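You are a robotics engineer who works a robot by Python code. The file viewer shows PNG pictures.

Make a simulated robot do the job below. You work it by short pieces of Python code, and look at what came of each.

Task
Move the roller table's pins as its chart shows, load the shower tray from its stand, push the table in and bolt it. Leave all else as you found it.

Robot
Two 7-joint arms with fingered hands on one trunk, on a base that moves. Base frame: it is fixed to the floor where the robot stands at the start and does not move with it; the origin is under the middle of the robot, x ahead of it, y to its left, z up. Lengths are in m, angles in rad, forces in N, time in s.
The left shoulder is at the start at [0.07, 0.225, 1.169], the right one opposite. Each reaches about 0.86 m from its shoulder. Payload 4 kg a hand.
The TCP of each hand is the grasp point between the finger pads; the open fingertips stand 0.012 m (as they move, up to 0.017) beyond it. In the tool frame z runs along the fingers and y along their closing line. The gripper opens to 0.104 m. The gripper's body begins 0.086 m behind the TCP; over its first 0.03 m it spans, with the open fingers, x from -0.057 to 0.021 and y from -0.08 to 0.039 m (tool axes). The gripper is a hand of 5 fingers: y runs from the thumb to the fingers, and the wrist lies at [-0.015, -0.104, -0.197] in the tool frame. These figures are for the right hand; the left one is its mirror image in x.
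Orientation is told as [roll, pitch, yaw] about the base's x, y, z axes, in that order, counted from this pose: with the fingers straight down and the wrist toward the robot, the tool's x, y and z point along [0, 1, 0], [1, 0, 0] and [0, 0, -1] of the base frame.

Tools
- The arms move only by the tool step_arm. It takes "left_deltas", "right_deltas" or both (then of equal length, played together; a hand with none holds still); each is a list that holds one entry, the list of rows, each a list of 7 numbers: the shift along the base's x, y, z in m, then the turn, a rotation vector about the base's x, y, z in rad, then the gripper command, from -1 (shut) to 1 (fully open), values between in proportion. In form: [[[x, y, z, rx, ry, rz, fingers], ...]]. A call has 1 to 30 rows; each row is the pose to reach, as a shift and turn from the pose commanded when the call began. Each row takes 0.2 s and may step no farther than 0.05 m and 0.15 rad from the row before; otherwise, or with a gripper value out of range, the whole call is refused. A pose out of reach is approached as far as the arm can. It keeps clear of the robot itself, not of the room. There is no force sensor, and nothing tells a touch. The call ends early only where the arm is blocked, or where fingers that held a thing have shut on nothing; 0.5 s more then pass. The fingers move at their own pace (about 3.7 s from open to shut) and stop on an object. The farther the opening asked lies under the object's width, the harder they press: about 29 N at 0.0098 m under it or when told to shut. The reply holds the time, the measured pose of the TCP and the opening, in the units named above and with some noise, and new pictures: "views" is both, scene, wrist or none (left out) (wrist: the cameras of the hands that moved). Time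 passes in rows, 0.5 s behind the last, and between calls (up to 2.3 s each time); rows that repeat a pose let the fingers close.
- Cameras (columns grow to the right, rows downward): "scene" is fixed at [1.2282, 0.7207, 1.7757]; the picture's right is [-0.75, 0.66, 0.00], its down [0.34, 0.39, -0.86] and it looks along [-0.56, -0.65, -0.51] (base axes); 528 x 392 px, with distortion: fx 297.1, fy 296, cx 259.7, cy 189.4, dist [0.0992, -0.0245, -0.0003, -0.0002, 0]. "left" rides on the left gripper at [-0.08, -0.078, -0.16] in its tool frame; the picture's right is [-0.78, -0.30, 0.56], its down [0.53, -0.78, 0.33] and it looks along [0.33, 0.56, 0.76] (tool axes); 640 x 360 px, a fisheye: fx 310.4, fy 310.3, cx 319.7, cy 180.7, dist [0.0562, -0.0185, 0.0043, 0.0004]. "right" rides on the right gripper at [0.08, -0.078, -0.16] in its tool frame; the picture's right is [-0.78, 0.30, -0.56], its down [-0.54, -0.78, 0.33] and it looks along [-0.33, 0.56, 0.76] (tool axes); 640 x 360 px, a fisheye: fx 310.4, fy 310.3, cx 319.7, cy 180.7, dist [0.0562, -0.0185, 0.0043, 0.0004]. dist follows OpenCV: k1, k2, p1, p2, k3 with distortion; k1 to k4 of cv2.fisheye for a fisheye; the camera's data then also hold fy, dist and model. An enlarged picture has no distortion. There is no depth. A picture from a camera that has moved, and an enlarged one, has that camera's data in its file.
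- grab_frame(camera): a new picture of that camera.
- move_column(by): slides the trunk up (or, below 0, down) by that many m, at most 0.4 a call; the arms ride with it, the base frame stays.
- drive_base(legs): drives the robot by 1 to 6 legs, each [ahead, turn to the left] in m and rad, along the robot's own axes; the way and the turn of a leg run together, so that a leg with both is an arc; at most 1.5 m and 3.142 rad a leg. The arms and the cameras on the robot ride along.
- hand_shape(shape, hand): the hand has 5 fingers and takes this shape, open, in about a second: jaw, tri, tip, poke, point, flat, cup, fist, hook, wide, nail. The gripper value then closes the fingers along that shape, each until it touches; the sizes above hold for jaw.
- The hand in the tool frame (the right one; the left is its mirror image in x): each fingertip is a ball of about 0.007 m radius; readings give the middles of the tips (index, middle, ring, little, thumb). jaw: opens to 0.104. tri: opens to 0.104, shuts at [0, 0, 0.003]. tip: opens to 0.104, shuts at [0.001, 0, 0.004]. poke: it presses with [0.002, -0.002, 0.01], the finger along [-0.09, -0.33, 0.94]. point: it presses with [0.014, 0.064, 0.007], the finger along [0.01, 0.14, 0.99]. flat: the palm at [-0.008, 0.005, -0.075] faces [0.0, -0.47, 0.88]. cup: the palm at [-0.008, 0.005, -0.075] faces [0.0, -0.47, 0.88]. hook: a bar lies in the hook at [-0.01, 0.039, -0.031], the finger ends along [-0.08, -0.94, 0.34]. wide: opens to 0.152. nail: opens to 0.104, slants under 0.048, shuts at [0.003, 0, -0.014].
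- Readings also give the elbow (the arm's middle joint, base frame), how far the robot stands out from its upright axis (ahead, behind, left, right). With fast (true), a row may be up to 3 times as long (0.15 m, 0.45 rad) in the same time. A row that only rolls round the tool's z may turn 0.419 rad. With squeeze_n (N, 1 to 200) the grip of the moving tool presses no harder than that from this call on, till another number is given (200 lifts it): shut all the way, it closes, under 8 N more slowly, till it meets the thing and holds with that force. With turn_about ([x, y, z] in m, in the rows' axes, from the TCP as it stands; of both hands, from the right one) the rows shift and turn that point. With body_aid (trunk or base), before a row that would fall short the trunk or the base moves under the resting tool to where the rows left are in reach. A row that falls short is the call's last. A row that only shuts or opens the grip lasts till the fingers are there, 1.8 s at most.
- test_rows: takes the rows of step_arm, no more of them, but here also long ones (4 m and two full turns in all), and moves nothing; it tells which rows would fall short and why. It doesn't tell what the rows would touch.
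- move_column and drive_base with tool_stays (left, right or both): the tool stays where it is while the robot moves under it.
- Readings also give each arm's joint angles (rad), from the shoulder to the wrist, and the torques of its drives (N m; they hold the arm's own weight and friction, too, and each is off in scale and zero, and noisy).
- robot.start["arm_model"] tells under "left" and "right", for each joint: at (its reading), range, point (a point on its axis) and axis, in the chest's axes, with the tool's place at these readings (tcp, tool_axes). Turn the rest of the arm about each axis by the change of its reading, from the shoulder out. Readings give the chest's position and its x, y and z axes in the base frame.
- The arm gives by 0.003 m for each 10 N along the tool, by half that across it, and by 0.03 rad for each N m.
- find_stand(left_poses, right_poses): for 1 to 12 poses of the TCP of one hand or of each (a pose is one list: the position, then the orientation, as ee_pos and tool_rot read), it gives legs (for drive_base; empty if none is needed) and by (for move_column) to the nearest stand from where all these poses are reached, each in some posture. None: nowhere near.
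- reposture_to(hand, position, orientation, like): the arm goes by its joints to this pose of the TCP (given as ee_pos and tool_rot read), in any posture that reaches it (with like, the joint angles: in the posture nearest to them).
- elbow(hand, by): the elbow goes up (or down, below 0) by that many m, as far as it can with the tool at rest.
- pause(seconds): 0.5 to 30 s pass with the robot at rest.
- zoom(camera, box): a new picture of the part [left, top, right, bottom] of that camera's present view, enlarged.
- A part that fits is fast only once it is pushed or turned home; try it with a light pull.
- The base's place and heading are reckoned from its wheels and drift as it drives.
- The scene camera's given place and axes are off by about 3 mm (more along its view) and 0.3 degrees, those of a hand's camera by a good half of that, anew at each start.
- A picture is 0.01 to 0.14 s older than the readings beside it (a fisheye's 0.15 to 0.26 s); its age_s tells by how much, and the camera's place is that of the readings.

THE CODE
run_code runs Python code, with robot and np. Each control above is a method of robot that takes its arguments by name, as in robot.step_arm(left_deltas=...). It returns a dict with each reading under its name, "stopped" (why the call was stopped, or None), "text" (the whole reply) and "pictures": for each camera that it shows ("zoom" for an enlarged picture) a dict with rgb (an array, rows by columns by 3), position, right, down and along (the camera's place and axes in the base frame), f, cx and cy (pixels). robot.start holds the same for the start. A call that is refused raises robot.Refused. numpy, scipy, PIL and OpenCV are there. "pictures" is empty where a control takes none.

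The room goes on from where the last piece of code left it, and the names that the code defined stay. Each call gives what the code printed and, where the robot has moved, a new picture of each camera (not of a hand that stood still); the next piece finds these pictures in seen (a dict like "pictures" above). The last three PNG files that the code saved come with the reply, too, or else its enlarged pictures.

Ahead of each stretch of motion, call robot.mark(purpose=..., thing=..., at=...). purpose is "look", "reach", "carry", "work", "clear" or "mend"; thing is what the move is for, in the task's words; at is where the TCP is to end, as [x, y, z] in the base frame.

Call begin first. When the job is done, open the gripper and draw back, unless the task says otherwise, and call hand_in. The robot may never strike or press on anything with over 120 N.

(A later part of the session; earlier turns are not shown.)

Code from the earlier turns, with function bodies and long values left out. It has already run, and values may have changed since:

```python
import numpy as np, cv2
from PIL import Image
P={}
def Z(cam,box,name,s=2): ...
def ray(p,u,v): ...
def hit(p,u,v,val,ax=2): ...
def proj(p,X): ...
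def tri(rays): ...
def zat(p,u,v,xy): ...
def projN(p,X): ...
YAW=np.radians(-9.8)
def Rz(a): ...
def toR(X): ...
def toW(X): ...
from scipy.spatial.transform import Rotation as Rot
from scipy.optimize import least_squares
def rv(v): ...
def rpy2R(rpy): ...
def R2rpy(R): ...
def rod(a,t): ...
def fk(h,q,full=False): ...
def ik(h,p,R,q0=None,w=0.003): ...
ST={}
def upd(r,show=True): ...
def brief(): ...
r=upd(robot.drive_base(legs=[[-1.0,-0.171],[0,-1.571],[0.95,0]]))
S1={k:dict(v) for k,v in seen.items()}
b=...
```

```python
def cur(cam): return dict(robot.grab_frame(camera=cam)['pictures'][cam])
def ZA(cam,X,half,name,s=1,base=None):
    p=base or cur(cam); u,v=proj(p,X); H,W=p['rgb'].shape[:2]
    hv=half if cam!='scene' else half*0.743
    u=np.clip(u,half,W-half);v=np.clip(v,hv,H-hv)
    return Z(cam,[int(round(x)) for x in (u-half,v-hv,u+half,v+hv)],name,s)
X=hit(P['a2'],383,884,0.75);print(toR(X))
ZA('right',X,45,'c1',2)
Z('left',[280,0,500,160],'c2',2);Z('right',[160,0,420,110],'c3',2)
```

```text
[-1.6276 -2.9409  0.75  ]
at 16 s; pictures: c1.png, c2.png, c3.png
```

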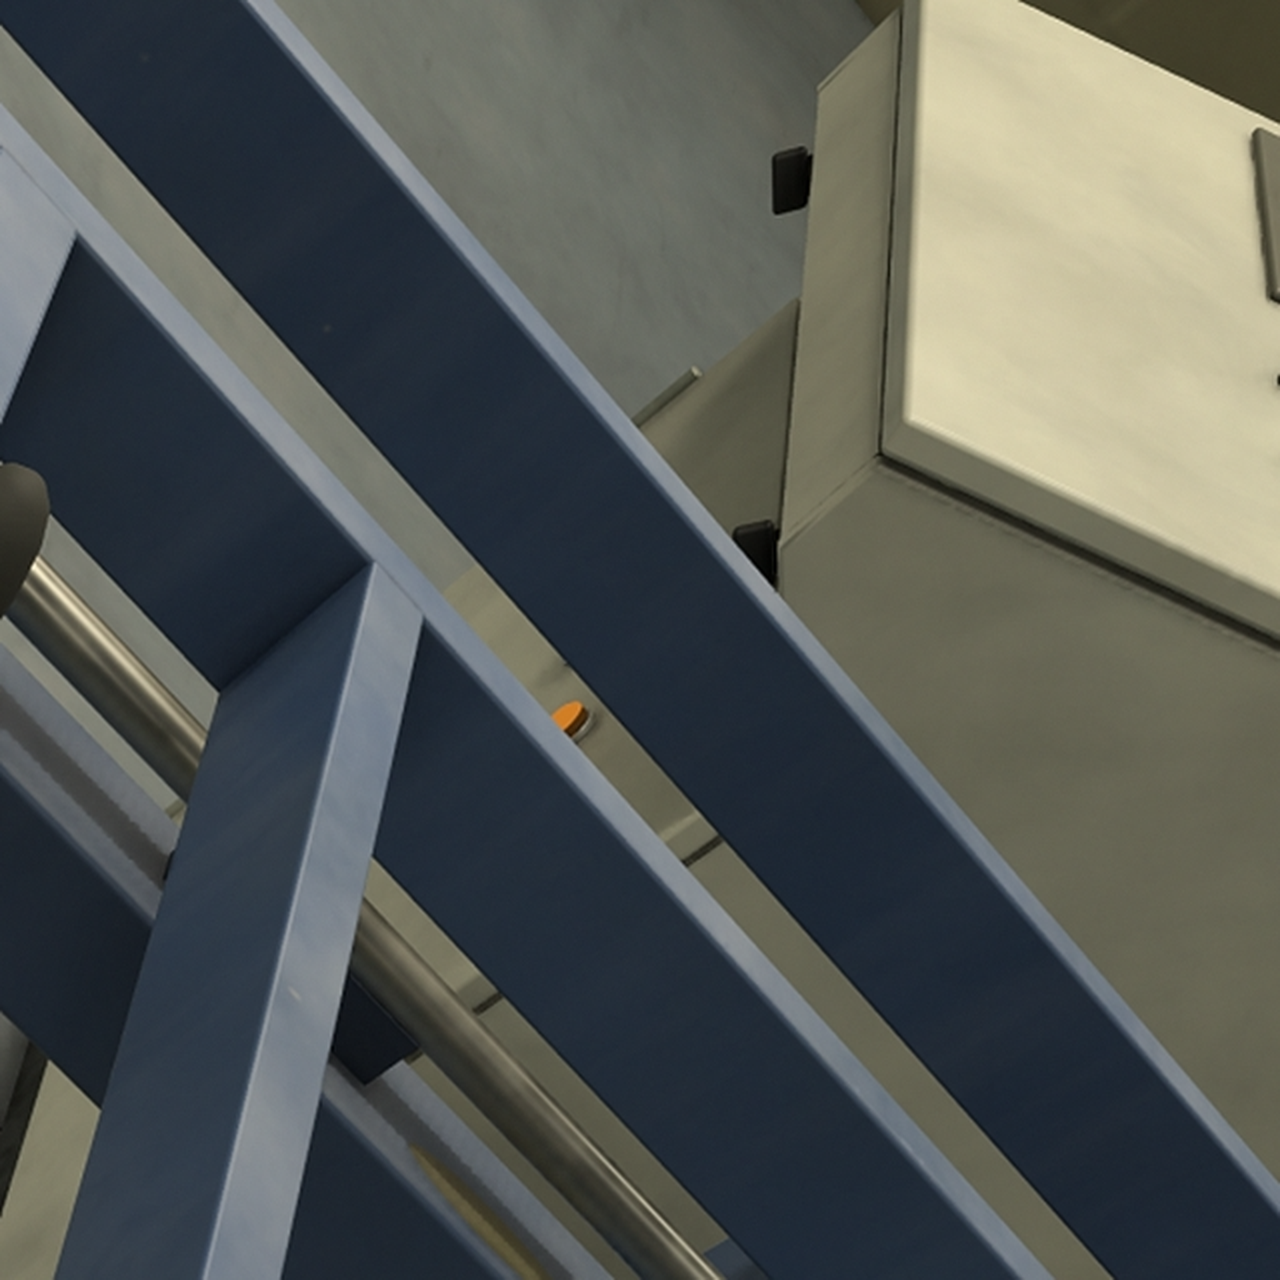

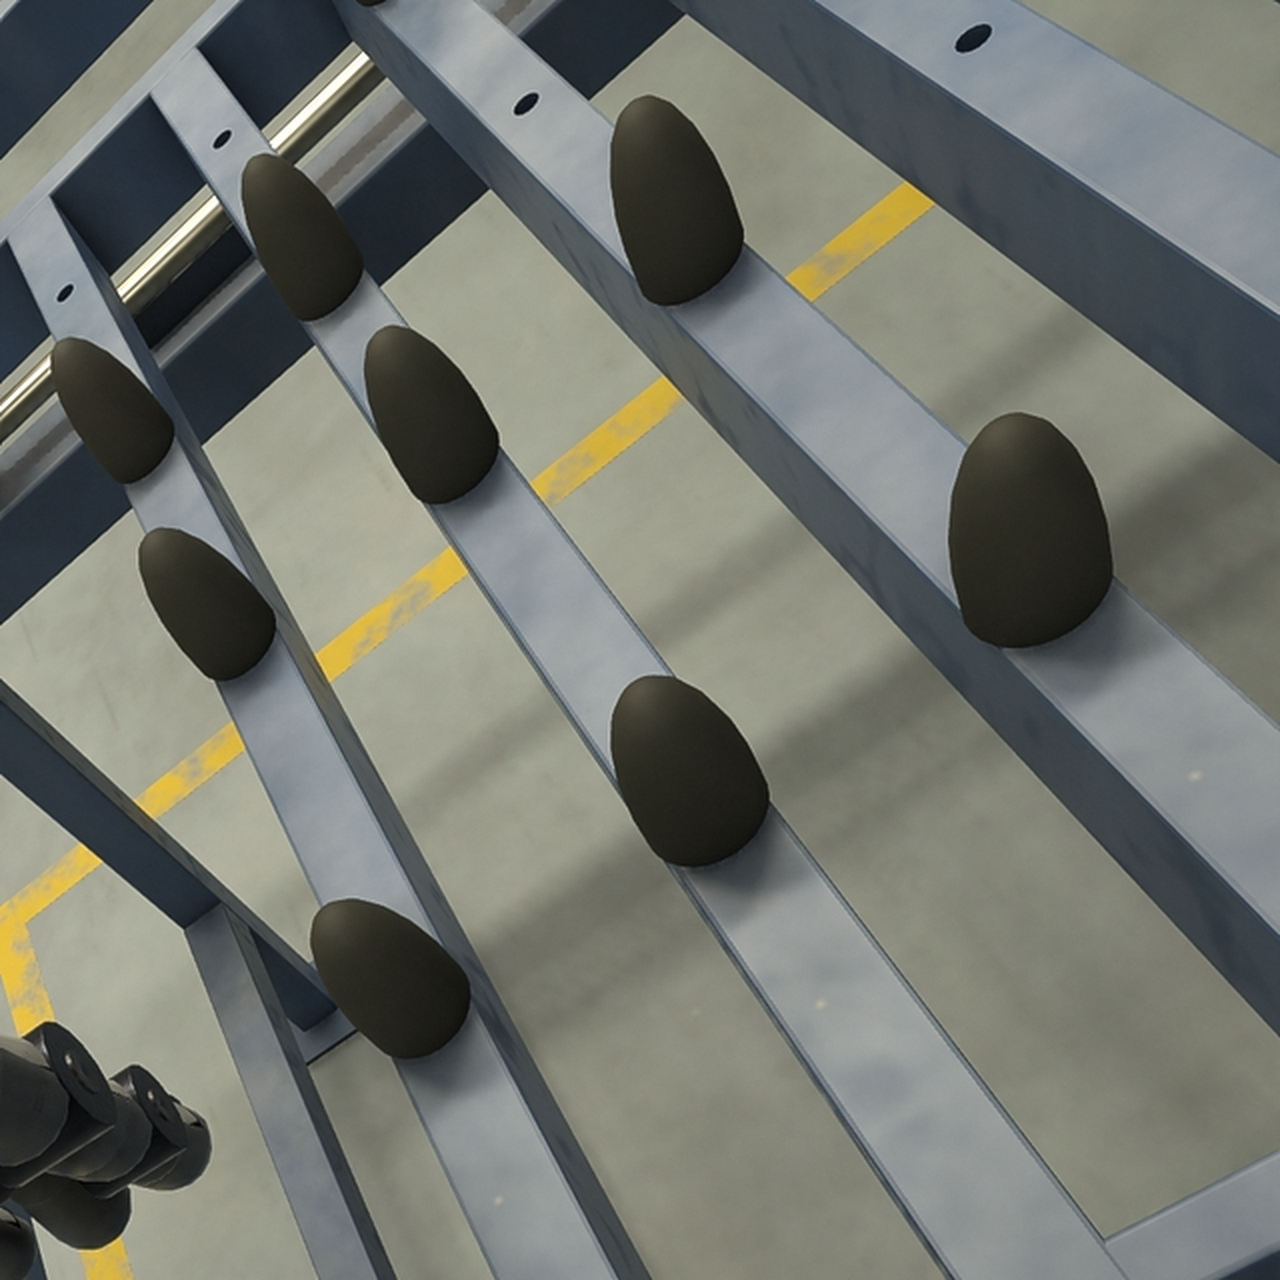

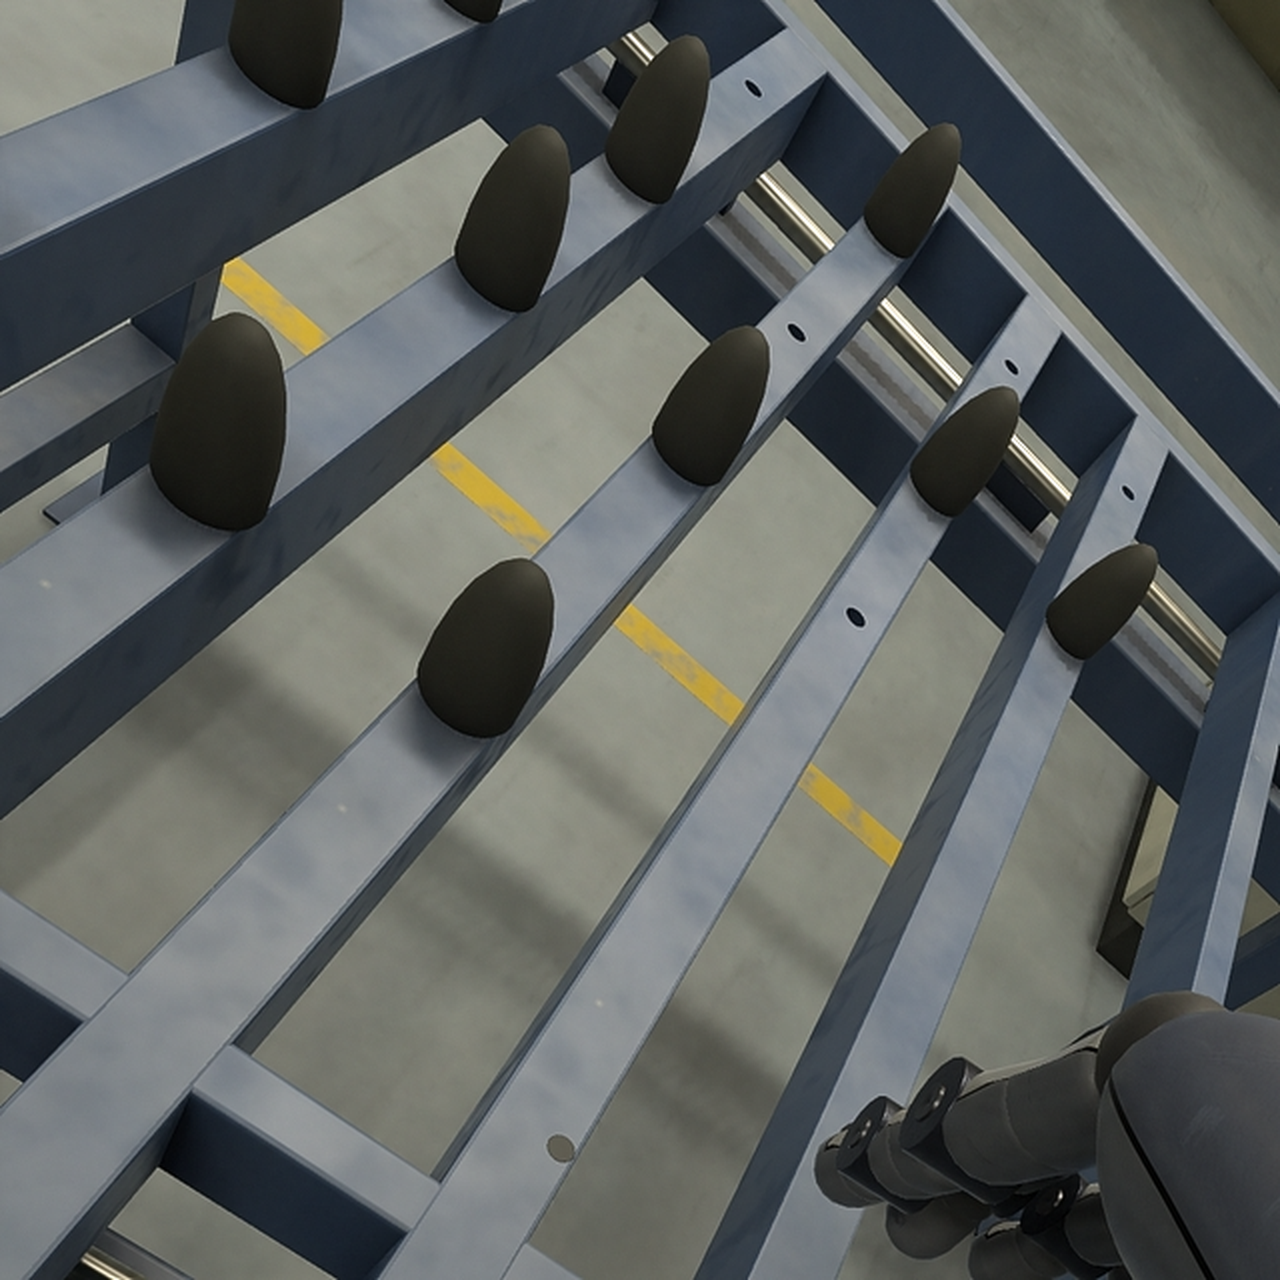

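```python
for n,a,b in [('R2c1',(222,139),(753,89)),('R3c2',(525,103),(796,333)),('R4c3',(973,38),(855,617)),('speck',(1195,776),(342,808)),('speck2',(821,1003),(45,583))]:
    X,e=tri([ray(P['c2'],*a),ray(P['c3'],*b)]);print(n,toR(X),e)
def rays_of(p,uv):
    uv=np.asarray(uv,float);x=(uv[:,0]-p['cx'])/p['f'];y=(uv[:,1]-p['cy'])/p.get('fy',p['f'])
    d=x[:,None]*p['right']+y[:,None]*p['down']+p['along'];return d/np.linalg.norm(d,axis=1)[:,None]
def find_hole(p,X,z=None,rad=0.015):
    p=dict(p,s=1);z=X[2] if z is None else z
    g=np.arange(-rad,rad,0.0001);gx,gy=np.meshgrid(g,g)
    W=np.stack([gx+X[0],gy+X[1],gx*0+z],-1);uv=projN(p,W.reshape(-1,3)).reshape(len(g),len(g),2).astype(np.float32)
    im=cv2.remap(p['rgb'],uv[...,0],uv[...,1],cv2.INTER_LINEAR);gr=cv2.GaussianBlur(im.mean(2),(0,0),1.5)
    best=None
    for fr in [0.3,0.2,0.4,0.12]:
        lo=np.percentile(gr,2);th=lo+fr*(np.percentile(gr,75)-lo)
        n,lab,st,cen=cv2.connectedComponentsWithStats((gr<th).astype(np.uint8))
        for i in range(1,n):
            if 3000<st[i,4]<20000 and abs(st[i,2]-st[i,3])<20:
                return np.array([X[0]+g[0]+cen[i,0]*1e-4,X[1]+g[0]+cen[i,1]*1e-4,z]),2*np.sqrt(st[i,4]/np.pi)*1e-4
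    return None,None
ZT=0.843
HL={'H1':(455,338),'H2':(539,297),'H3':(614,249)};HR={'H2':(38,168),'H3':(108,221),'H4':(182,283),'H5':(260,324)}
obs={}
for cam,H in [('left',HL),('right',HR)]:
    for n,uv in H.items():
        X=hit(S1[cam],*uv,ZT);p=robot.zoom(camera=cam,box=[max(0,uv[0]-30),min(300,uv[1]-30),max(0,uv[0]-30)+60,min(300,uv[1]-30)+60])['pictures']['zoom']
        c,d=find_hole(p,X);print(cam,n,toR(c),d);o=p['position'];obs.setdefault(n,[]).append((o,(c-o)/np.linalg.norm(c-o)))
for n in ['H2','H3']: X,e=tri(obs[n]);print(n,toR(X),e)
def pin_contour(p,X):
    p=dict(p,s=1);im=cv2.GaussianBlur(p['rgb'].astype(np.float32),(0,0),0.8)
    m=((im[...,2]<im[...,0]+6)&(im.mean(2)<100)).astype(np.uint8)
    m=cv2.morphologyEx(m,cv2.MORPH_OPEN,np.ones((5,5),np.uint8))
    n,lab=cv2.connectedComponents(m);u,v=proj(p,X+[0,0,0.03]).round().astype(int)
    c=max(cv2.findContours((lab==lab[v,u]).astype(np.uint8),cv2.RETR_EXTERNAL,cv2.CHAIN_APPROX_NONE)[0],key=len)
    return c[:,0,:].astype(float)
HS=np.array([0,0.01,0.02,0.03,0.04,0.05,0.058,0.064,0.068]);RS=np.array([.02,.02,.0195,.0185,.0165,.014,.011,.007,.001])
def sil_res(p,c,X,hs=None,rs=None,axis=np.array([0,0,1.])):
    hs=HS if hs is None else hs;rs=RS if rs is None else rs
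    a=np.linspace(0,2*np.pi,48,endpoint=False);e1=np.cross(axis,[0,1,0]);e1/=np.linalg.norm(e1);e2=np.cross(axis,e1)
    pts=(X+hs[:,None,None]*axis+rs[:,None,None]*(np.cos(a)[None,:,None]*e1+np.sin(a)[None,:,None]*e2)).reshape(-1,3)
    uv=projN(p,pts);from scipy.spatial import ConvexHull
    eq=ConvexHull(uv).equations
    return (c@eq[:,:2].T+eq[:,2]).max(1)*np.linalg.norm(X-p['position'])/p['f']
X0={'R3c4':hit(P['c2'],1035,590,ZT),'R2c4':hit(P['c2'],705,812,ZT)}
C={(n,k):pin_contour(P[k],X0[n])[::2] for n in X0 for k in ['c2','c3']}
def f(x):
    hs=HS*x[6]/0.068;rs=np.r_[x[7:15],0.001]
    return np.concatenate([sil_res(P[k],C[n,k],x[3*i:3*i+3],hs,rs) for i,n in enumerate(X0) for k in ['c2','c3']]+[0.3*(rs-RS)])
r=least_squares(f,np.r_[X0['R3c4'],X0['R2c4'],0.068,RS[:8]],loss='soft_l1',f_scale=0.0005,diff_step=1e-4)
print(toR(r.x[:3]),toR(r.x[3:6]),r.x[6:],np.std(r.fun))
```

```text
R2c1 [-0.9157 -2.5267  0.838 ] [0.0043356017005637916, 0.004335601700563723]
R3c2 [-1.0266 -2.3412  0.8388] [0.00349784112012104, 0.0034978411201203757]
R4c3 [-1.138  -2.1654  0.8401] [0.0030914778991057955, 0.003091477899105435]
speck [-1.0149 -1.8478  0.8418] [0.0019406551163231394, 0.001940655116323445]
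speck2 [-0.9034 -1.848   0.8434] [0.0018451550469137927, 0.001845155046913677]
left H1 [-0.7913 -1.5842  0.843 ] 0.011611893376510729
left H2 [-0.9051 -1.5832  0.843 ] 0.01164474179680661
Traceback (most recent call last):
  File "code16", line 24, in <module>
    X=hit(S1[cam],*uv,ZT);p=robot.zoom(camera=cam,box=[max(0,uv[0]-30),min(300,uv[1]-30),max(0,uv[0]-30)+60,min(300,uv[1]-30)+60])['pictures']['zoom']
                            ~~~~~~~~~~^^^^^^^^^^^^^^^^^^^^^^^^^^^^^^^^^^^^^^^^^^^^^^^^^^^^^^^^^^^^^^^^^^^^^^^^^^^^^^^^^^^^^^^^^^^^
Refused: 644 is not a number from 0 to 640
at 16 s; pictures: 033_zoom.png, 034_zoom.png
```

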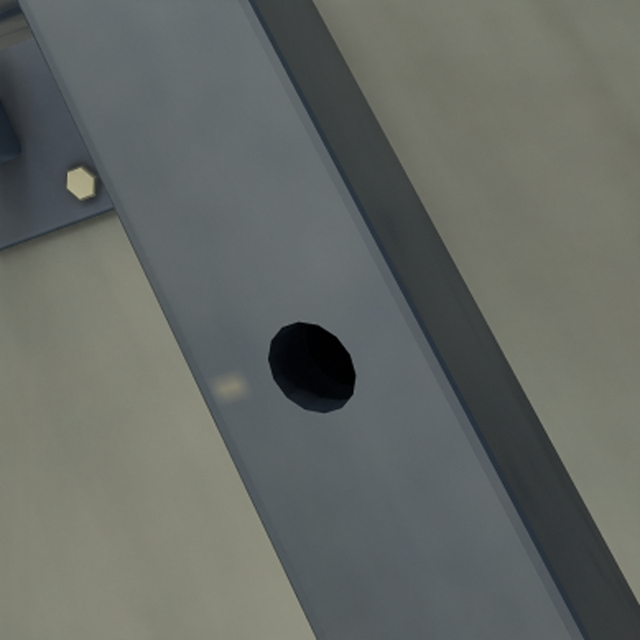

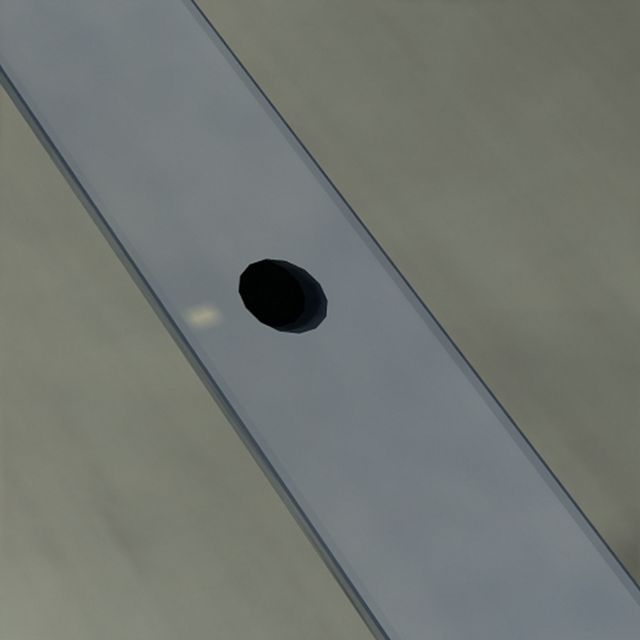

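```python
def zoomat(cam,X,half=30,base=None):
    p=base or cur(cam); u,v=proj(p,X); H,W=p['rgb'].shape[:2]
    u=int(np.clip(u,half,W-half));v=int(np.clip(v,half,H-half))
    return dict(robot.zoom(camera=cam,box=[u-half,v-half,u+half,v+half])['pictures']['zoom'])
obs={}
for cam,H in [('left',HL),('right',HR)]:
    for n,uv in H.items():
        X=hit(S1[cam],*uv,ZT);p=zoomat(cam,X,30,S1[cam])
        c,d=find_hole(p,X);print(cam,n,toR(c),d,p['position']);o=p['position'];obs.setdefault(n,[]).append((o,(c-o)/np.linalg.norm(c-o)))
for n in ['H2','H3']: X,e=tri(obs[n]);print(n,toR(X),e)
from scipy.spatial import ConvexHull
def pin_contour(p,X):
    p=dict(p,s=1);im=cv2.GaussianBlur(p['rgb'].astype(np.float32),(0,0),0.8)
    m=((im[...,2]<im[...,0]+6)&(im.mean(2)<100)).astype(np.uint8)
    m=cv2.morphologyEx(m,cv2.MORPH_OPEN,np.ones((5,5),np.uint8))
    n,lab=cv2.connectedComponents(m);u,v=proj(p,X+[0,0,0.03]).round().astype(int)
    c=max(cv2.findContours((lab==lab[v,u]).astype(np.uint8),cv2.RETR_EXTERNAL,cv2.CHAIN_APPROX_NONE)[0],key=len)
    return c[:,0,:].astype(float)
HS=np.array([0,0.01,0.02,0.03,0.04,0.05,0.058,0.064,0.068]);RS=np.array([.02,.02,.0195,.0185,.0165,.014,.011,.007,.001])
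def sil_res(p,c,X,hs=None,rs=None,axis=np.array([0,0,1.])):
    hs=HS if hs is None else hs;rs=RS if rs is None else rs
    a=np.linspace(0,2*np.pi,48,endpoint=False);e1=np.cross(axis,[0,1,0]);e1/=np.linalg.norm(e1);e2=np.cross(axis,e1)
    pts=(X+hs[:,None,None]*axis+rs[:,None,None]*(np.cos(a)[None,:,None]*e1+np.sin(a)[None,:,None]*e2)).reshape(-1,3)
    uv=projN(p,pts)
    eq=ConvexHull(uv).equations
    return (c@eq[:,:2].T+eq[:,2]).max(1)*np.linalg.norm(X-p['position'])/p['f']
X0={'R3c4':hit(P['c2'],1035,590,ZT),'R2c4':hit(P['c2'],705,812,ZT)}
C={(n,k):pin_contour(P[k],X0[n])[::2] for n in X0 for k in ['c2','c3']}
def f(x):
    hs=HS*x[6]/0.068;rs=np.r_[x[7:15],0.001]
    return np.concatenate([sil_res(P[k],C[n,k],x[3*i:3*i+3],hs,rs) for i,n in enumerate(X0) for k in ['c2','c3']]+[0.3*(rs-RS)])
r=least_squares(f,np.r_[X0['R3c4'],X0['R2c4'],0.068,RS[:8]],loss='soft_l1',f_scale=0.0005,diff_step=1e-4)
print(toR(r.x[:3]),toR(r.x[3:6]),r.x[6:],np.std(r.fun))
for i in range(4):
    g=robot.grab_frame(camera='left');print({k:v for k,v in g.items() if k in('left_ee_pos','left_tool_rot')},g['pictures']['left']['position'],g['pictures']['left']['along'])
Image.fromarray(p['rgb']).resize((200,200)).save('x.png')
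```

```text
left H1 [-0.7913 -1.5843  0.843 ] 0.01154757019983484 [-1.1359 -1.4288  1.2616]
left H2 [-0.9051 -1.5832  0.843 ] 0.0116387265267457 [-1.1359 -1.4288  1.2616]
left H3 [-1.0161 -1.5822  0.843 ] 0.011610248515906613 [-1.1359 -1.4288  1.2616]
right H2 [-0.9057 -1.5847  0.843 ] 0.011757364388837179 [-1.3227 -1.3143  1.235 ]
right H3 [-1.0171 -1.583   0.843 ] 0.01177900306434253 [-1.3227 -1.3143  1.235 ]
right H4 [-1.1297 -1.5663  0.843 ] 0.011790887408911698 [-1.3227 -1.3143  1.235 ]
right H5 [-1.2447 -1.5646  0.843 ] 0.011730259911848886 [-1.3227 -1.3143  1.235 ]
H2 [-0.9054 -1.5839  0.8429] [0.0008074802069887118, 0.0008074802069889354]
H3 [-1.0167 -1.5826  0.8418] [0.000568411808424362, 0.0005684118084240729]
[-1.0258 -1.8986  0.8838] [-0.9093 -1.9296  0.8563] [0.0584 0.0293 0.0225 0.0182 0.0186 0.0154 0.0119 0.0092 0.0053] 0.010202961269226988
{} [-1.1359 -1.4288  1.2616] [ 0.2444 -0.5995 -0.7621]
{} [-1.1359 -1.4288  1.2616] [ 0.2444 -0.5995 -0.7621]
{} [-1.1359 -1.4288  1.2616] [ 0.2444 -0.5995 -0.7621]
{} [-1.1359 -1.4288  1.2616] [ 0.2444 -0.5995 -0.7621]
at 16 s; pictures: x.png
```

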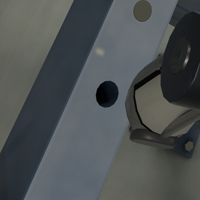

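```python
from scipy.ndimage import map_coordinates
def pin_hull(p,X,hs=None,rs=None,axis=np.array([0,0,1.])):
    hs=HS if hs is None else hs;rs=RS if rs is None else rs
    a=np.linspace(0,2*np.pi,48,endpoint=False);e1=np.cross(axis,[0,1,0]);e1/=np.linalg.norm(e1);e2=np.cross(axis,e1)
    pts=(X+hs[:,None,None]*axis+rs[:,None,None]*(np.cos(a)[None,:,None]*e1+np.sin(a)[None,:,None]*e2)).reshape(-1,3)
    uv=projN(p,pts);return uv[ConvexHull(uv).vertices]
def pin_edges(p,X,rng,hs=None,rs=None,N=120):
    h=pin_hull(p,X,hs,rs);h=np.r_[h,h[:1]];s=np.r_[0,np.cumsum(np.linalg.norm(np.diff(h,axis=0),axis=1))]
    t=np.linspace(0,s[-1],N,endpoint=False);c=np.stack([np.interp(t,s,h[:,0]),np.interp(t,s,h[:,1])],1)
    tg=np.roll(c,-1,0)-np.roll(c,1,0);n=np.stack([tg[:,1],-tg[:,0]],1);n/=np.linalg.norm(n,axis=1)[:,None]
    if ((c-c.mean(0))*n).sum()<0:n=-n
    px=rng*p['f']/np.linalg.norm(X-p['position']);o=np.arange(-px,px,0.5)
    im=cv2.GaussianBlur(np.log(p['rgb'][...,2].astype(np.float32)+10),(0,0),0.8)
    Q=c[:,None,:]+o[None,:,None]*n[:,None,:];v=map_coordinates(im,[Q[...,1],Q[...,0]],order=1,mode='nearest')
    g=np.gradient(v,axis=1);k=g.argmax(1);ok=g.max(1)>0.025
    return Q[np.arange(N),k][ok]
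def fit_pin(p,X,z=None,draw=None):
    X=np.array(X,float)
    if z is not None:X[2]=z
    for rng in [0.008,0.004,0.002]:
        c=pin_edges(p,X,rng)
        r=least_squares(lambda x:sil_res(p,c,X+[x[0],x[1],0]),[0,0],loss='cauchy',f_scale=rng/6,x_scale=1e-3);X=X+[*r.x,0]
    if draw is not None: cv2.polylines(draw,[(pin_hull(p,X)*16).astype(np.int32)],True,(255,0,0),1,cv2.LINE_AA,4)
    return X,float(np.median(np.abs(r.fun)))
Xs={(n,k):fit_pin(P[k],X0[n])[0] for n in X0 for k in ['c2','c3']};print({k:toR(v) for k,v in Xs.items()})
for it in range(2):
    C={k:pin_edges(P[k[1]],v,0.003) for k,v in Xs.items()}
    def f(x):
        hs=HS*x[8]/HS[-1];rs=np.r_[x[9:17],0.001]
        return np.concatenate([sil_res(P[k[1]],C[k],Xs[k]+[x[2*i],x[2*i+1],0],hs,rs) for i,k in enumerate(Xs)]+[0.3*(rs-RS)])
    r=least_squares(f,np.r_[np.zeros(8),HS[-1],RS[:8]],loss='cauchy',f_scale=0.0005,x_scale=1e-3)
    Xs={k:Xs[k]+[r.x[2*i],r.x[2*i+1],0] for i,k in enumerate(Xs)};HS=HS*r.x[8]/HS[-1];RS=np.r_[r.x[9:17],0.001]
print({k:toR(v) for k,v in Xs.items()},HS,RS,np.median(abs(r.fun)))
im=P['c2']['rgb'].copy();PIN={}
for n,uv in dict(R1c4=(412,1003),R2c4=(705,812),R3c4=(1035,590),R1c3=(235,640),R2c3=(450,460),R3c3=(688,255),R1c2=(138,445),R2c2=(323,280)).items():
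    PIN[n],e=fit_pin(P['c2'],hit(P['c2'],*uv,ZT),draw=im);print(n,toR(PIN[n]),e)
Image.fromarray(im).resize((1000,1000)).save('x.png')
t=robot.test_rows(left_deltas=[[[0,0,0.01,0,0,0,1]]]);print(t)
```

```text
{('R3c4', 'c2'): array([-1.0199, -1.9304,  0.843 ]), ('R3c4', 'c3'): array([-1.022 , -1.9352,  0.843 ]), ('R2c4', 'c2'): array([-0.9086, -1.9314,  0.843 ]), ('R2c4', 'c3'): array([-0.9095, -1.9365,  0.843 ])}
{('R3c4', 'c2'): array([-1.0195, -1.9298,  0.843 ]), ('R3c4', 'c3'): array([-1.0217, -1.9351,  0.843 ]), ('R2c4', 'c2'): array([-0.9082, -1.9307,  0.843 ]), ('R2c4', 'c3'): array([-0.9095, -1.9362,  0.843 ])} [0.     0.0102 0.0203 0.0305 0.0406 0.0508 0.0589 0.065  0.069 ] [0.0199 0.0205 0.0202 0.0194 0.0175 0.0149 0.0115 0.0071 0.001 ] 0.0001989563591038977
R1c4 [-0.7941 -1.9316  0.843 ] 0.0001849666227691173
R2c4 [-0.9082 -1.9307  0.843 ] 0.000192650109835666
R3c4 [-1.0195 -1.9298  0.843 ] 0.00014584610565872795
R1c3 [-0.7962 -2.16    0.843 ] 0.00010614603502388297
R2c3 [-0.9103 -2.1591  0.843 ] 0.00010944227275366351
R3c3 [-1.0216 -2.1612  0.843 ] 6.679171132802688e-05
R1c2 [-0.7977 -2.329   0.843 ] 0.00034680953744419283
R2c2 [-0.9117 -2.326   0.843 ] 0.0003981197531015692
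{'stopped': None, 'text': 'every row is in reach\nleft fingertips at the last pose, as now bent (base frame): [[-1.083, -1.576, 1.108], [-1.066, -1.579, 1.107], [-1.05, -1.583, 1.111], [-1.035, -1.582, 1.13], [-1.059, -1.461, 1.109]]', 'every row is in reach': '', 'left fingertips at the last pose, as now bent (base frame)': [[-1.083, -1.576, 1.108], [-1.066, -1.579, 1.107], [-1.05, -1.583, 1.111], [-1.035, -1.582, 1.13], [-1.059, -1.461, 1.109]], 'pictures': {}}
at 16 s; pictures: scene, x.png
```

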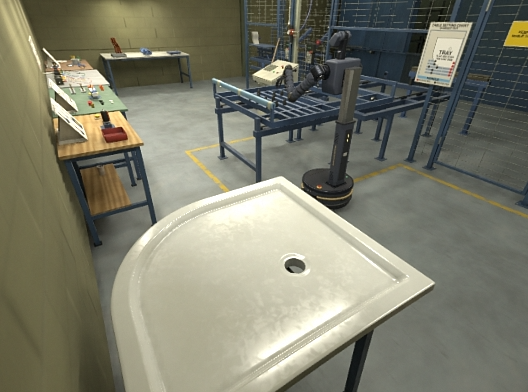

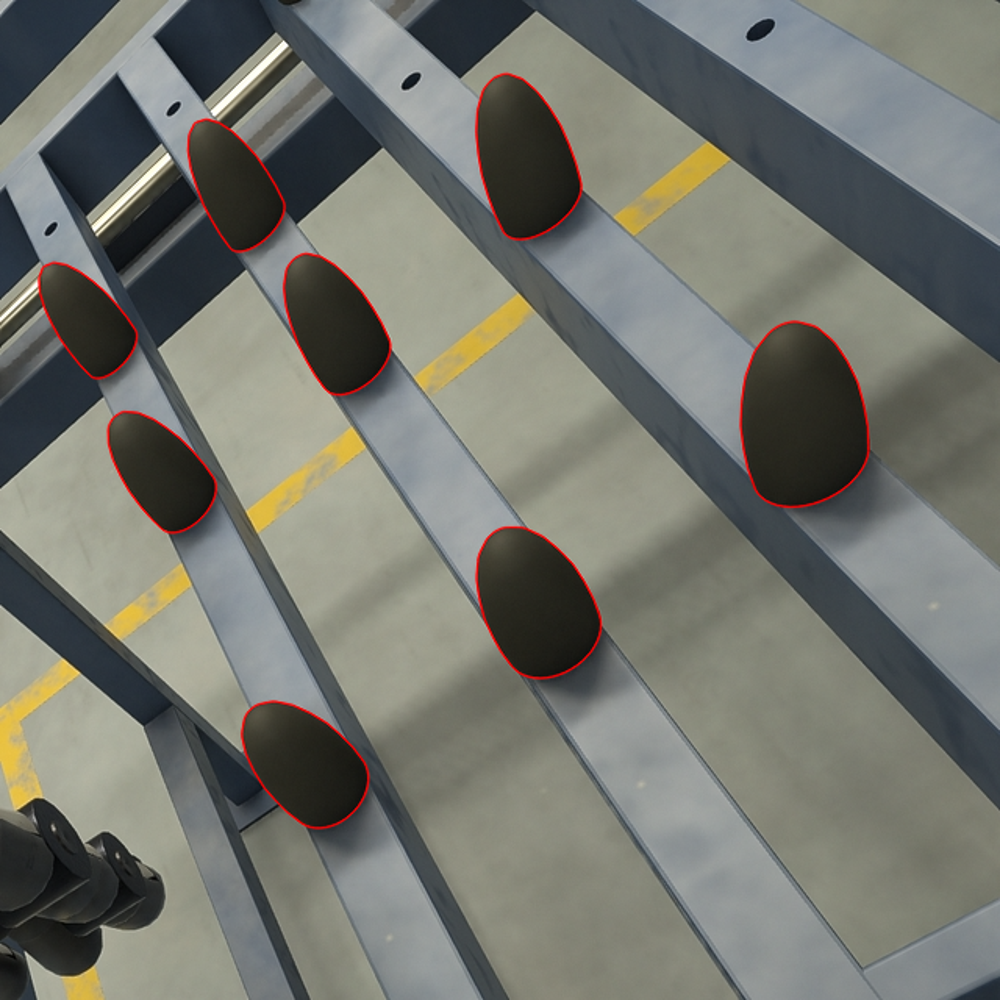

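```python
HOLE={'H1':toW([-0.7913,-1.5848,ZT]),'H2':toW([-0.9054,-1.5839,ZT]),'H3':toW([-1.0166,-1.5826,ZT]),'H4':toW([-1.1295,-1.566,ZT]),'H5':toW([-1.2445,-1.5643,ZT])}
robot.mark(purpose='reach',thing="roller table's pins",at=(PIN['R1c3']+[0,0,0.022]).tolist())
upd(robot.hand_shape(shape='tri',hand='left'),False);upd(robot.hand_shape(shape='tri',hand='right'),False)
r=upd(robot.drive_base(legs=[[0.405,0.05]]))
def baseR():
    b=ST['robot x, y, heading'];return toR([b[0],b[1],0])[:2],np.degrees(b[2]-YAW)
print(baseR(),ST['left_fingertips'])
```

```text
t 20.7 stopped None base [-1.2161, -1.2991, -1.674] chest [-1.2177, -1.2951, 1.3208]
left [-1.0914, -1.9157, 1.1007] [0.001, -0.001, -1.676] w 0.1023 elbow [-0.9481, -1.6176, 1.0884] q [0.705, 0.248, -0.293, 1.792, 0.26, -1.772, 0.34] tq [10.28, 0.13, 2.9, 4.18, -0.28, 1.21, 0.11]
right [-1.445, -1.7927, 1.0757] [0.0, -0.002, -1.673] w 0.102 elbow [-1.6619, -1.5096, 1.1297] q [0.728, 0.672, -0.705, 2.115, 0.557, -1.684, 0.864] tq [11.22, 6.01, 4.24, 3.3, -0.77, 0.78, 0.05]
(array([-0.9772, -1.4871]), np.float64(-86.11313490489981)) [[-0.0097, 0.0588, 0.0029], [0.0083, 0.0597, 0.0037], [0.0248, -0.0076, -0.0549], [0.037, -0.0085, -0.062], [0.0001, -0.0608, 0.0018]]
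at 21 s; pictures: scene, right, left
```

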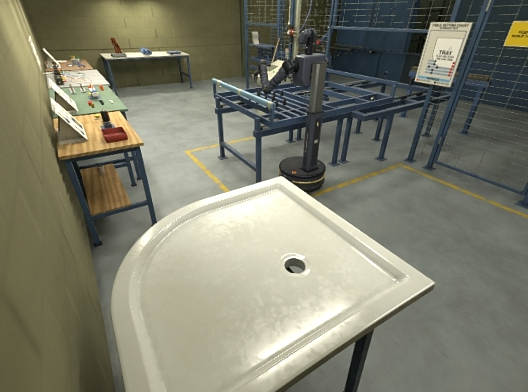

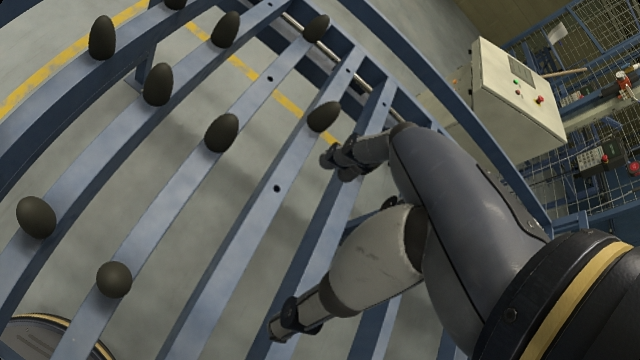

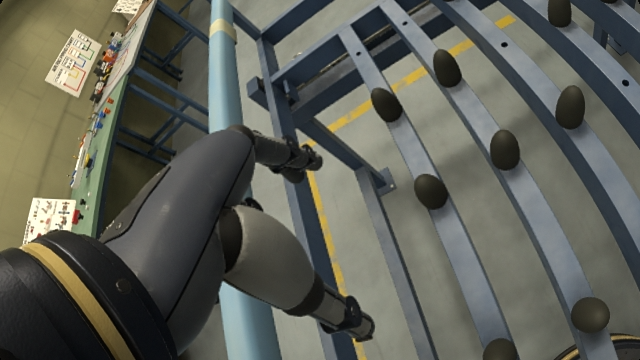

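```python
def pose(h): return np.array(ST[h+'_ee_pos']),rpy2R(ST[h+'_tool_rot'])
GR={'left':1.0,'right':1.0}
def gw(w,full=0.104): return float(np.clip(2*w/full-1,-1,1))
from scipy.spatial.transform import Slerp
def mkrows(h,wps,step=0.04,rstep=0.12,n=None,smooth=True,start=None):
    # wps: list of (pos,R or None,grip or None); corners rounded, eased
    p0,Rr0=start or pose(h);ps=[p0];Rs=[Rr0];gs=[GR[h]]
    for w in wps:
        ps.append(np.array(w[0],float));Rs.append(Rs[-1] if len(w)<2 or w[1] is None else w[1]);gs.append(gs[-1] if len(w)<3 or w[2] is None else w[2])
    ps=np.array(ps);d=[max(np.linalg.norm(ps[i+1]-ps[i])/step,Rot.from_matrix(Rs[i+1]@Rs[i].T).magnitude()/rstep,1e-3) for i in range(len(wps))]
    s=np.r_[0,np.cumsum(d)];n=n or max(1,int(np.ceil(s[-1]*1.12+0.5)))
    w=np.minimum(1,np.minimum(np.arange(n)+1,n-np.arange(n))/2.);t=np.cumsum(w)/w.sum()*s[-1];t=np.minimum(t,s[-1])
    sl=Slerp(s,Rot.from_matrix(Rs));rows=[]
    for ti in t:
        k=min(0.6 if smooth else 0,ti,s[-1]-ti);tt=ti+np.linspace(-k,k,5)
        p=np.array([np.interp(tt,s,ps[:,j]).mean() for j in range(3)])
        rows.append([*(p-p0),*Rot.from_matrix(sl(ti).as_matrix()@Rr0.T).as_rotvec(),float(np.interp(ti,s,gs))])
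    return [[float(x) for x in r] for r in rows]
def go(left=None,right=None,step=0.04,rstep=0.12,test=False,show=True,smooth=True,n=None,**kw):
    W={h:w for h,w in [('left',left),('right',right)] if w}
    n=n or max(len(mkrows(h,w,step,rstep)) for h,w in W.items())
    A={h+'_deltas':[mkrows(h,w,step,rstep,n,smooth)] for h,w in W.items()}
    if test: t=robot.test_rows(**A);print(n,t['text']);return t
    r=robot.step_arm(**A,**kw)
    for h in W: GR[h]=A[h+'_deltas'][0][-1][6]
    upd(r,show)
    if r['stopped']: print('STOPPED',r['stopped'])
    return r
def grip(h,g,n=1,**kw):
    hs=[h] if h!='both' else ['left','right']
    r=robot.step_arm(**{x+'_deltas':[[[0,0,0,0,0,0,g]]*n] for x in hs},**kw)
    for x in hs: GR[x]=g
    return upd(r)
def shoulder(h):
    return np.array(ST['chest position'])+np.array(ST['chest axes']).T@np.array([0.07,0.225 if h=='left' else -0.225,0])
def mpin(cam,n,X=None):
    X=PIN[n] if X is None else X
    p=zoomat(cam,X+[0,0,0.03],55);im=p['rgb'].copy();Y,e=fit_pin(p,X,draw=im);print(cam,n,toR(Y),'d',(Y-X)[:2]*1000,round(e*1000,2));return Y,im
ims=[]
for n in ['R1c3','R2c3']:
    a,i1=mpin('left',n);b,i2=mpin('right',n);PIN[n]=(2*a+b)/3;ims+=[i1,i2]
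Image.fromarray(np.hstack(ims)).resize((1200,300)).save('x.png')
def yaw_to(h,X): d=X-shoulder(h);return np.arctan2(d[1],d[0])
yl=yaw_to('left',PIN['R1c3']);yr=yaw_to('right',PIN['R2c3']);print(yl,yr)
UP=np.array([0,0,1.])
go(right=[(PIN['R2c3']+0.13*UP,rpy2R([0,0,yr]),gw(0.065)),(PIN['R2c3']+0.022*UP,)],test=True)
go(left=[(PIN['R1c3']+0.095*UP,rpy2R([0,0,yl]),gw(0.065))])
```

```text
left R1c3 [-0.7971 -2.1694  0.843 ] d [-2.5082 -9.1531] 0.12
right R1c3 [-0.7978 -2.1705  0.843 ] d [ -3.4146 -10.0625] 0.24
left R2c3 [-0.9116 -2.1687  0.843 ] d [-2.8988 -9.2445] 0.11
right R2c3 [-0.9132 -2.169   0.843 ] d [-4.5492 -9.3288] 0.22
-1.8161634549478 -1.295663976322964
12 every row is in reach
right fingertips at the last pose, as now bent (base frame): [[-1.243, -2.037, 0.86], [-1.26, -2.042, 0.859], [-1.294, -1.983, 0.919], [-1.306, -1.986, 0.926], [-1.284, -1.925, 0.862]]
t 22.3 stopped None base [-1.216, -1.299, -1.675] chest [-1.2161, -1.2961, 1.3201]
left [-1.1551, -2.0052, 0.9385] [-0.003, 0.004, -1.817] w 0.0582 elbow [-0.973, -1.6344, 1.0992] q [0.775, 0.194, -0.564, 1.131, 0.347, -1.122, 0.295] tq [12.29, -1.11, 3.55, 5.33, -0.22, 1.18, 0.13]
right [-1.4466, -1.7945, 1.0743] [0.0, 0.0, -1.673] w 0.102 elbow [-1.661, -1.5107, 1.1325] q [0.728, 0.672, -0.705, 2.115, 0.559, -1.684, 0.866] tq [11.83, 4.9, 4.18, 3.14, -0.61, 0.68, -0.04]
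at 22 s; pictures: scene, left, x.png
```

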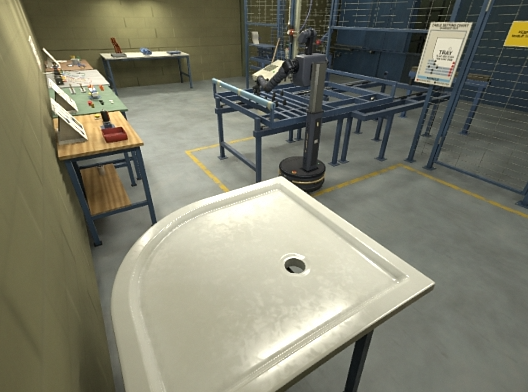

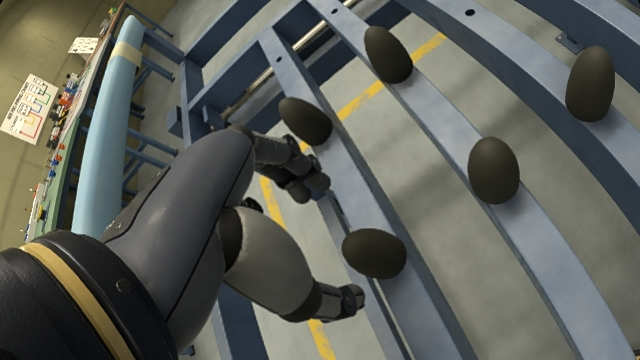

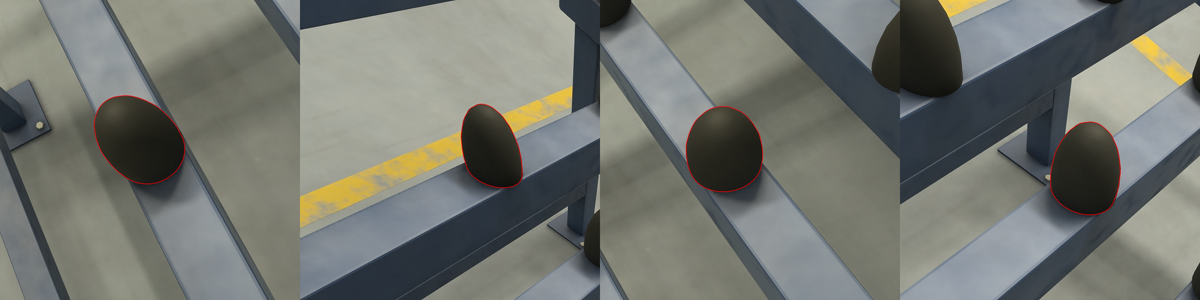

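```python
a,i1=mpin('left','R1c3');b,i2=mpin('left','R2c3');print(ST['left_fingertips'])
PIN['R1c3']=(a+PIN['R1c3'])/2
go(left=[(PIN['R1c3']+0.022*UP,rpy2R([0,0,yl]))],step=0.03)
grip('left',-1,squeeze_n=20);print(ST['left_fingertips'])
ZA('right',PIN['R1c3']+0.02*UP,40,'c1');ZA('left',PIN['R1c3']+0.02*UP,80,'c2');
```

```text
left R1c3 [-0.7992 -2.1694  0.843 ] d [-1.8265  0.6835] 0.22
left R2c3 [-0.9125 -2.1685  0.843 ] d [-0.3851  0.3867] 0.23
[[-0.0076, 0.0359, 0.0041], [0.0093, 0.0385, 0.0033], [0.025, -0.0077, -0.0569], [0.0369, -0.0086, -0.0628], [0.0001, -0.0335, 0.0029]]
t 23.8 stopped None base [-1.216, -1.299, -1.675] chest [-1.2163, -1.2965, 1.3201]
left [-1.1562, -2.0007, 0.8639] [0.002, -0.002, -1.817] w 0.0654 elbow [-0.9828, -1.626, 1.0872] q [0.726, 0.15, -0.581, 0.956, 0.305, -0.918, 0.281] tq [11.68, -0.74, 2.99, 5.91, -0.17, 1.0, 0.14]
right [-1.4466, -1.7947, 1.0741] [0.0, 0.0, -1.673] w 0.102 elbow [-1.661, -1.5107, 1.1325] q [0.728, 0.672, -0.705, 2.115, 0.559, -1.684, 0.864] tq [11.69, 5.73, 4.33, 3.14, -0.58, 0.66, -0.02]
t 25.9 stopped None base [-1.216, -1.299, -1.675] chest [-1.2156, -1.2963, 1.3183]
left [-1.1559, -2.0004, 0.8635] [0.002, -0.003, -1.817] w 0.0316 elbow [-0.9837, -1.6244, 1.0852] q [0.724, 0.152, -0.579, 0.96, 0.304, -0.918, 0.283] tq [11.75, -1.11, 2.84, 5.34, -0.05, 0.81, 0.07]
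right [-1.4467, -1.7948, 1.074] [0.0, 0.0, -1.673] w 0.102 elbow [-1.661, -1.5107, 1.1325] q [0.728, 0.672, -0.705, 2.115, 0.559, -1.684, 0.864] tq [11.64, 5.47, 4.13, 3.33, -0.64, 0.69, -0.02]
[[-0.0091, 0.0218, 0.0038], [0.0091, 0.0222, 0.0038], [0.0251, -0.007, -0.0606], [0.0359, -0.0079, -0.0671], [-0.0002, -0.0256, 0.0032]]
at 26 s; pictures: scene, left, c1.png, c2.png
```

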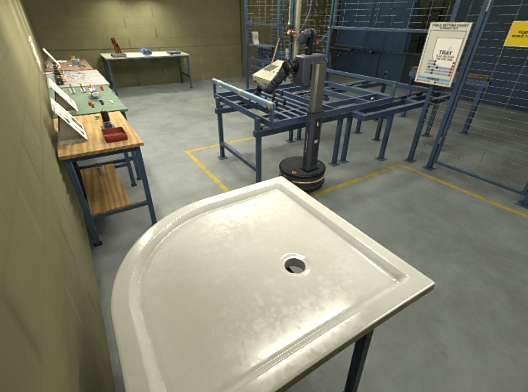

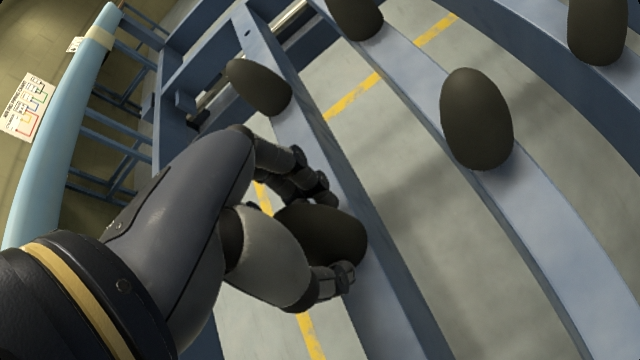

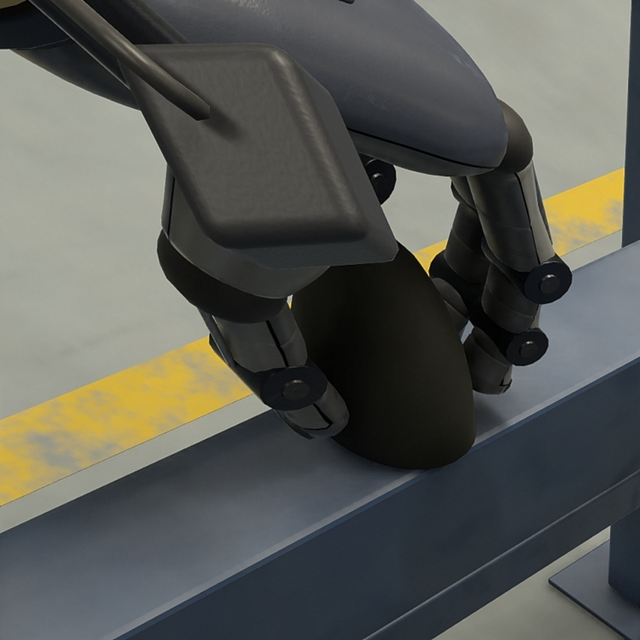

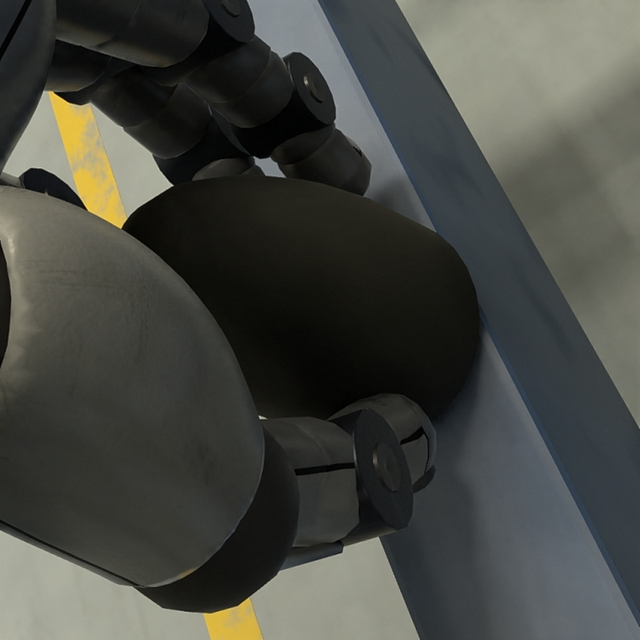

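```python
G_left0=dict(P['c2']);pose_l0=pose('left')
robot.mark(purpose='carry',thing="roller table's pins",at=(HOLE['H1']+0.022*UP).tolist())
p,R=pose('left')
go(left=[(p+0.085*UP,)],step=0.022)
p,R=pose('left');print(ST['left_fingertips'])
ZA('right',p-0.03*UP,50,'c1');ZA('left',p-0.0*UP,80,'c2');
```

```text
t 27.3 stopped None base [-1.216, -1.299, -1.675] chest [-1.2155, -1.2961, 1.3183]
left [-1.1563, -2.0004, 0.9499] [0.003, -0.003, -1.817] w 0.0303 elbow [-0.9699, -1.6308, 1.0958] q [0.768, 0.194, -0.55, 1.183, 0.328, -1.162, 0.3] tq [12.85, -0.88, 3.89, 5.44, -0.08, 1.22, 0.08]
right [-1.4466, -1.7947, 1.0741] [0.0, 0.0, -1.673] w 0.102 elbow [-1.661, -1.5107, 1.1325] q [0.728, 0.672, -0.705, 2.115, 0.559, -1.684, 0.864] tq [11.65, 5.53, 4.17, 3.47, -0.65, 0.65, -0.03]
[[-0.0091, 0.0218, 0.0038], [0.0079, 0.0232, 0.0038], [0.0246, -0.005, -0.0659], [0.0368, -0.0055, -0.0713], [-0.0008, -0.0255, 0.0027]]
at 27 s; pictures: scene, left, c1.png, c2.png
```

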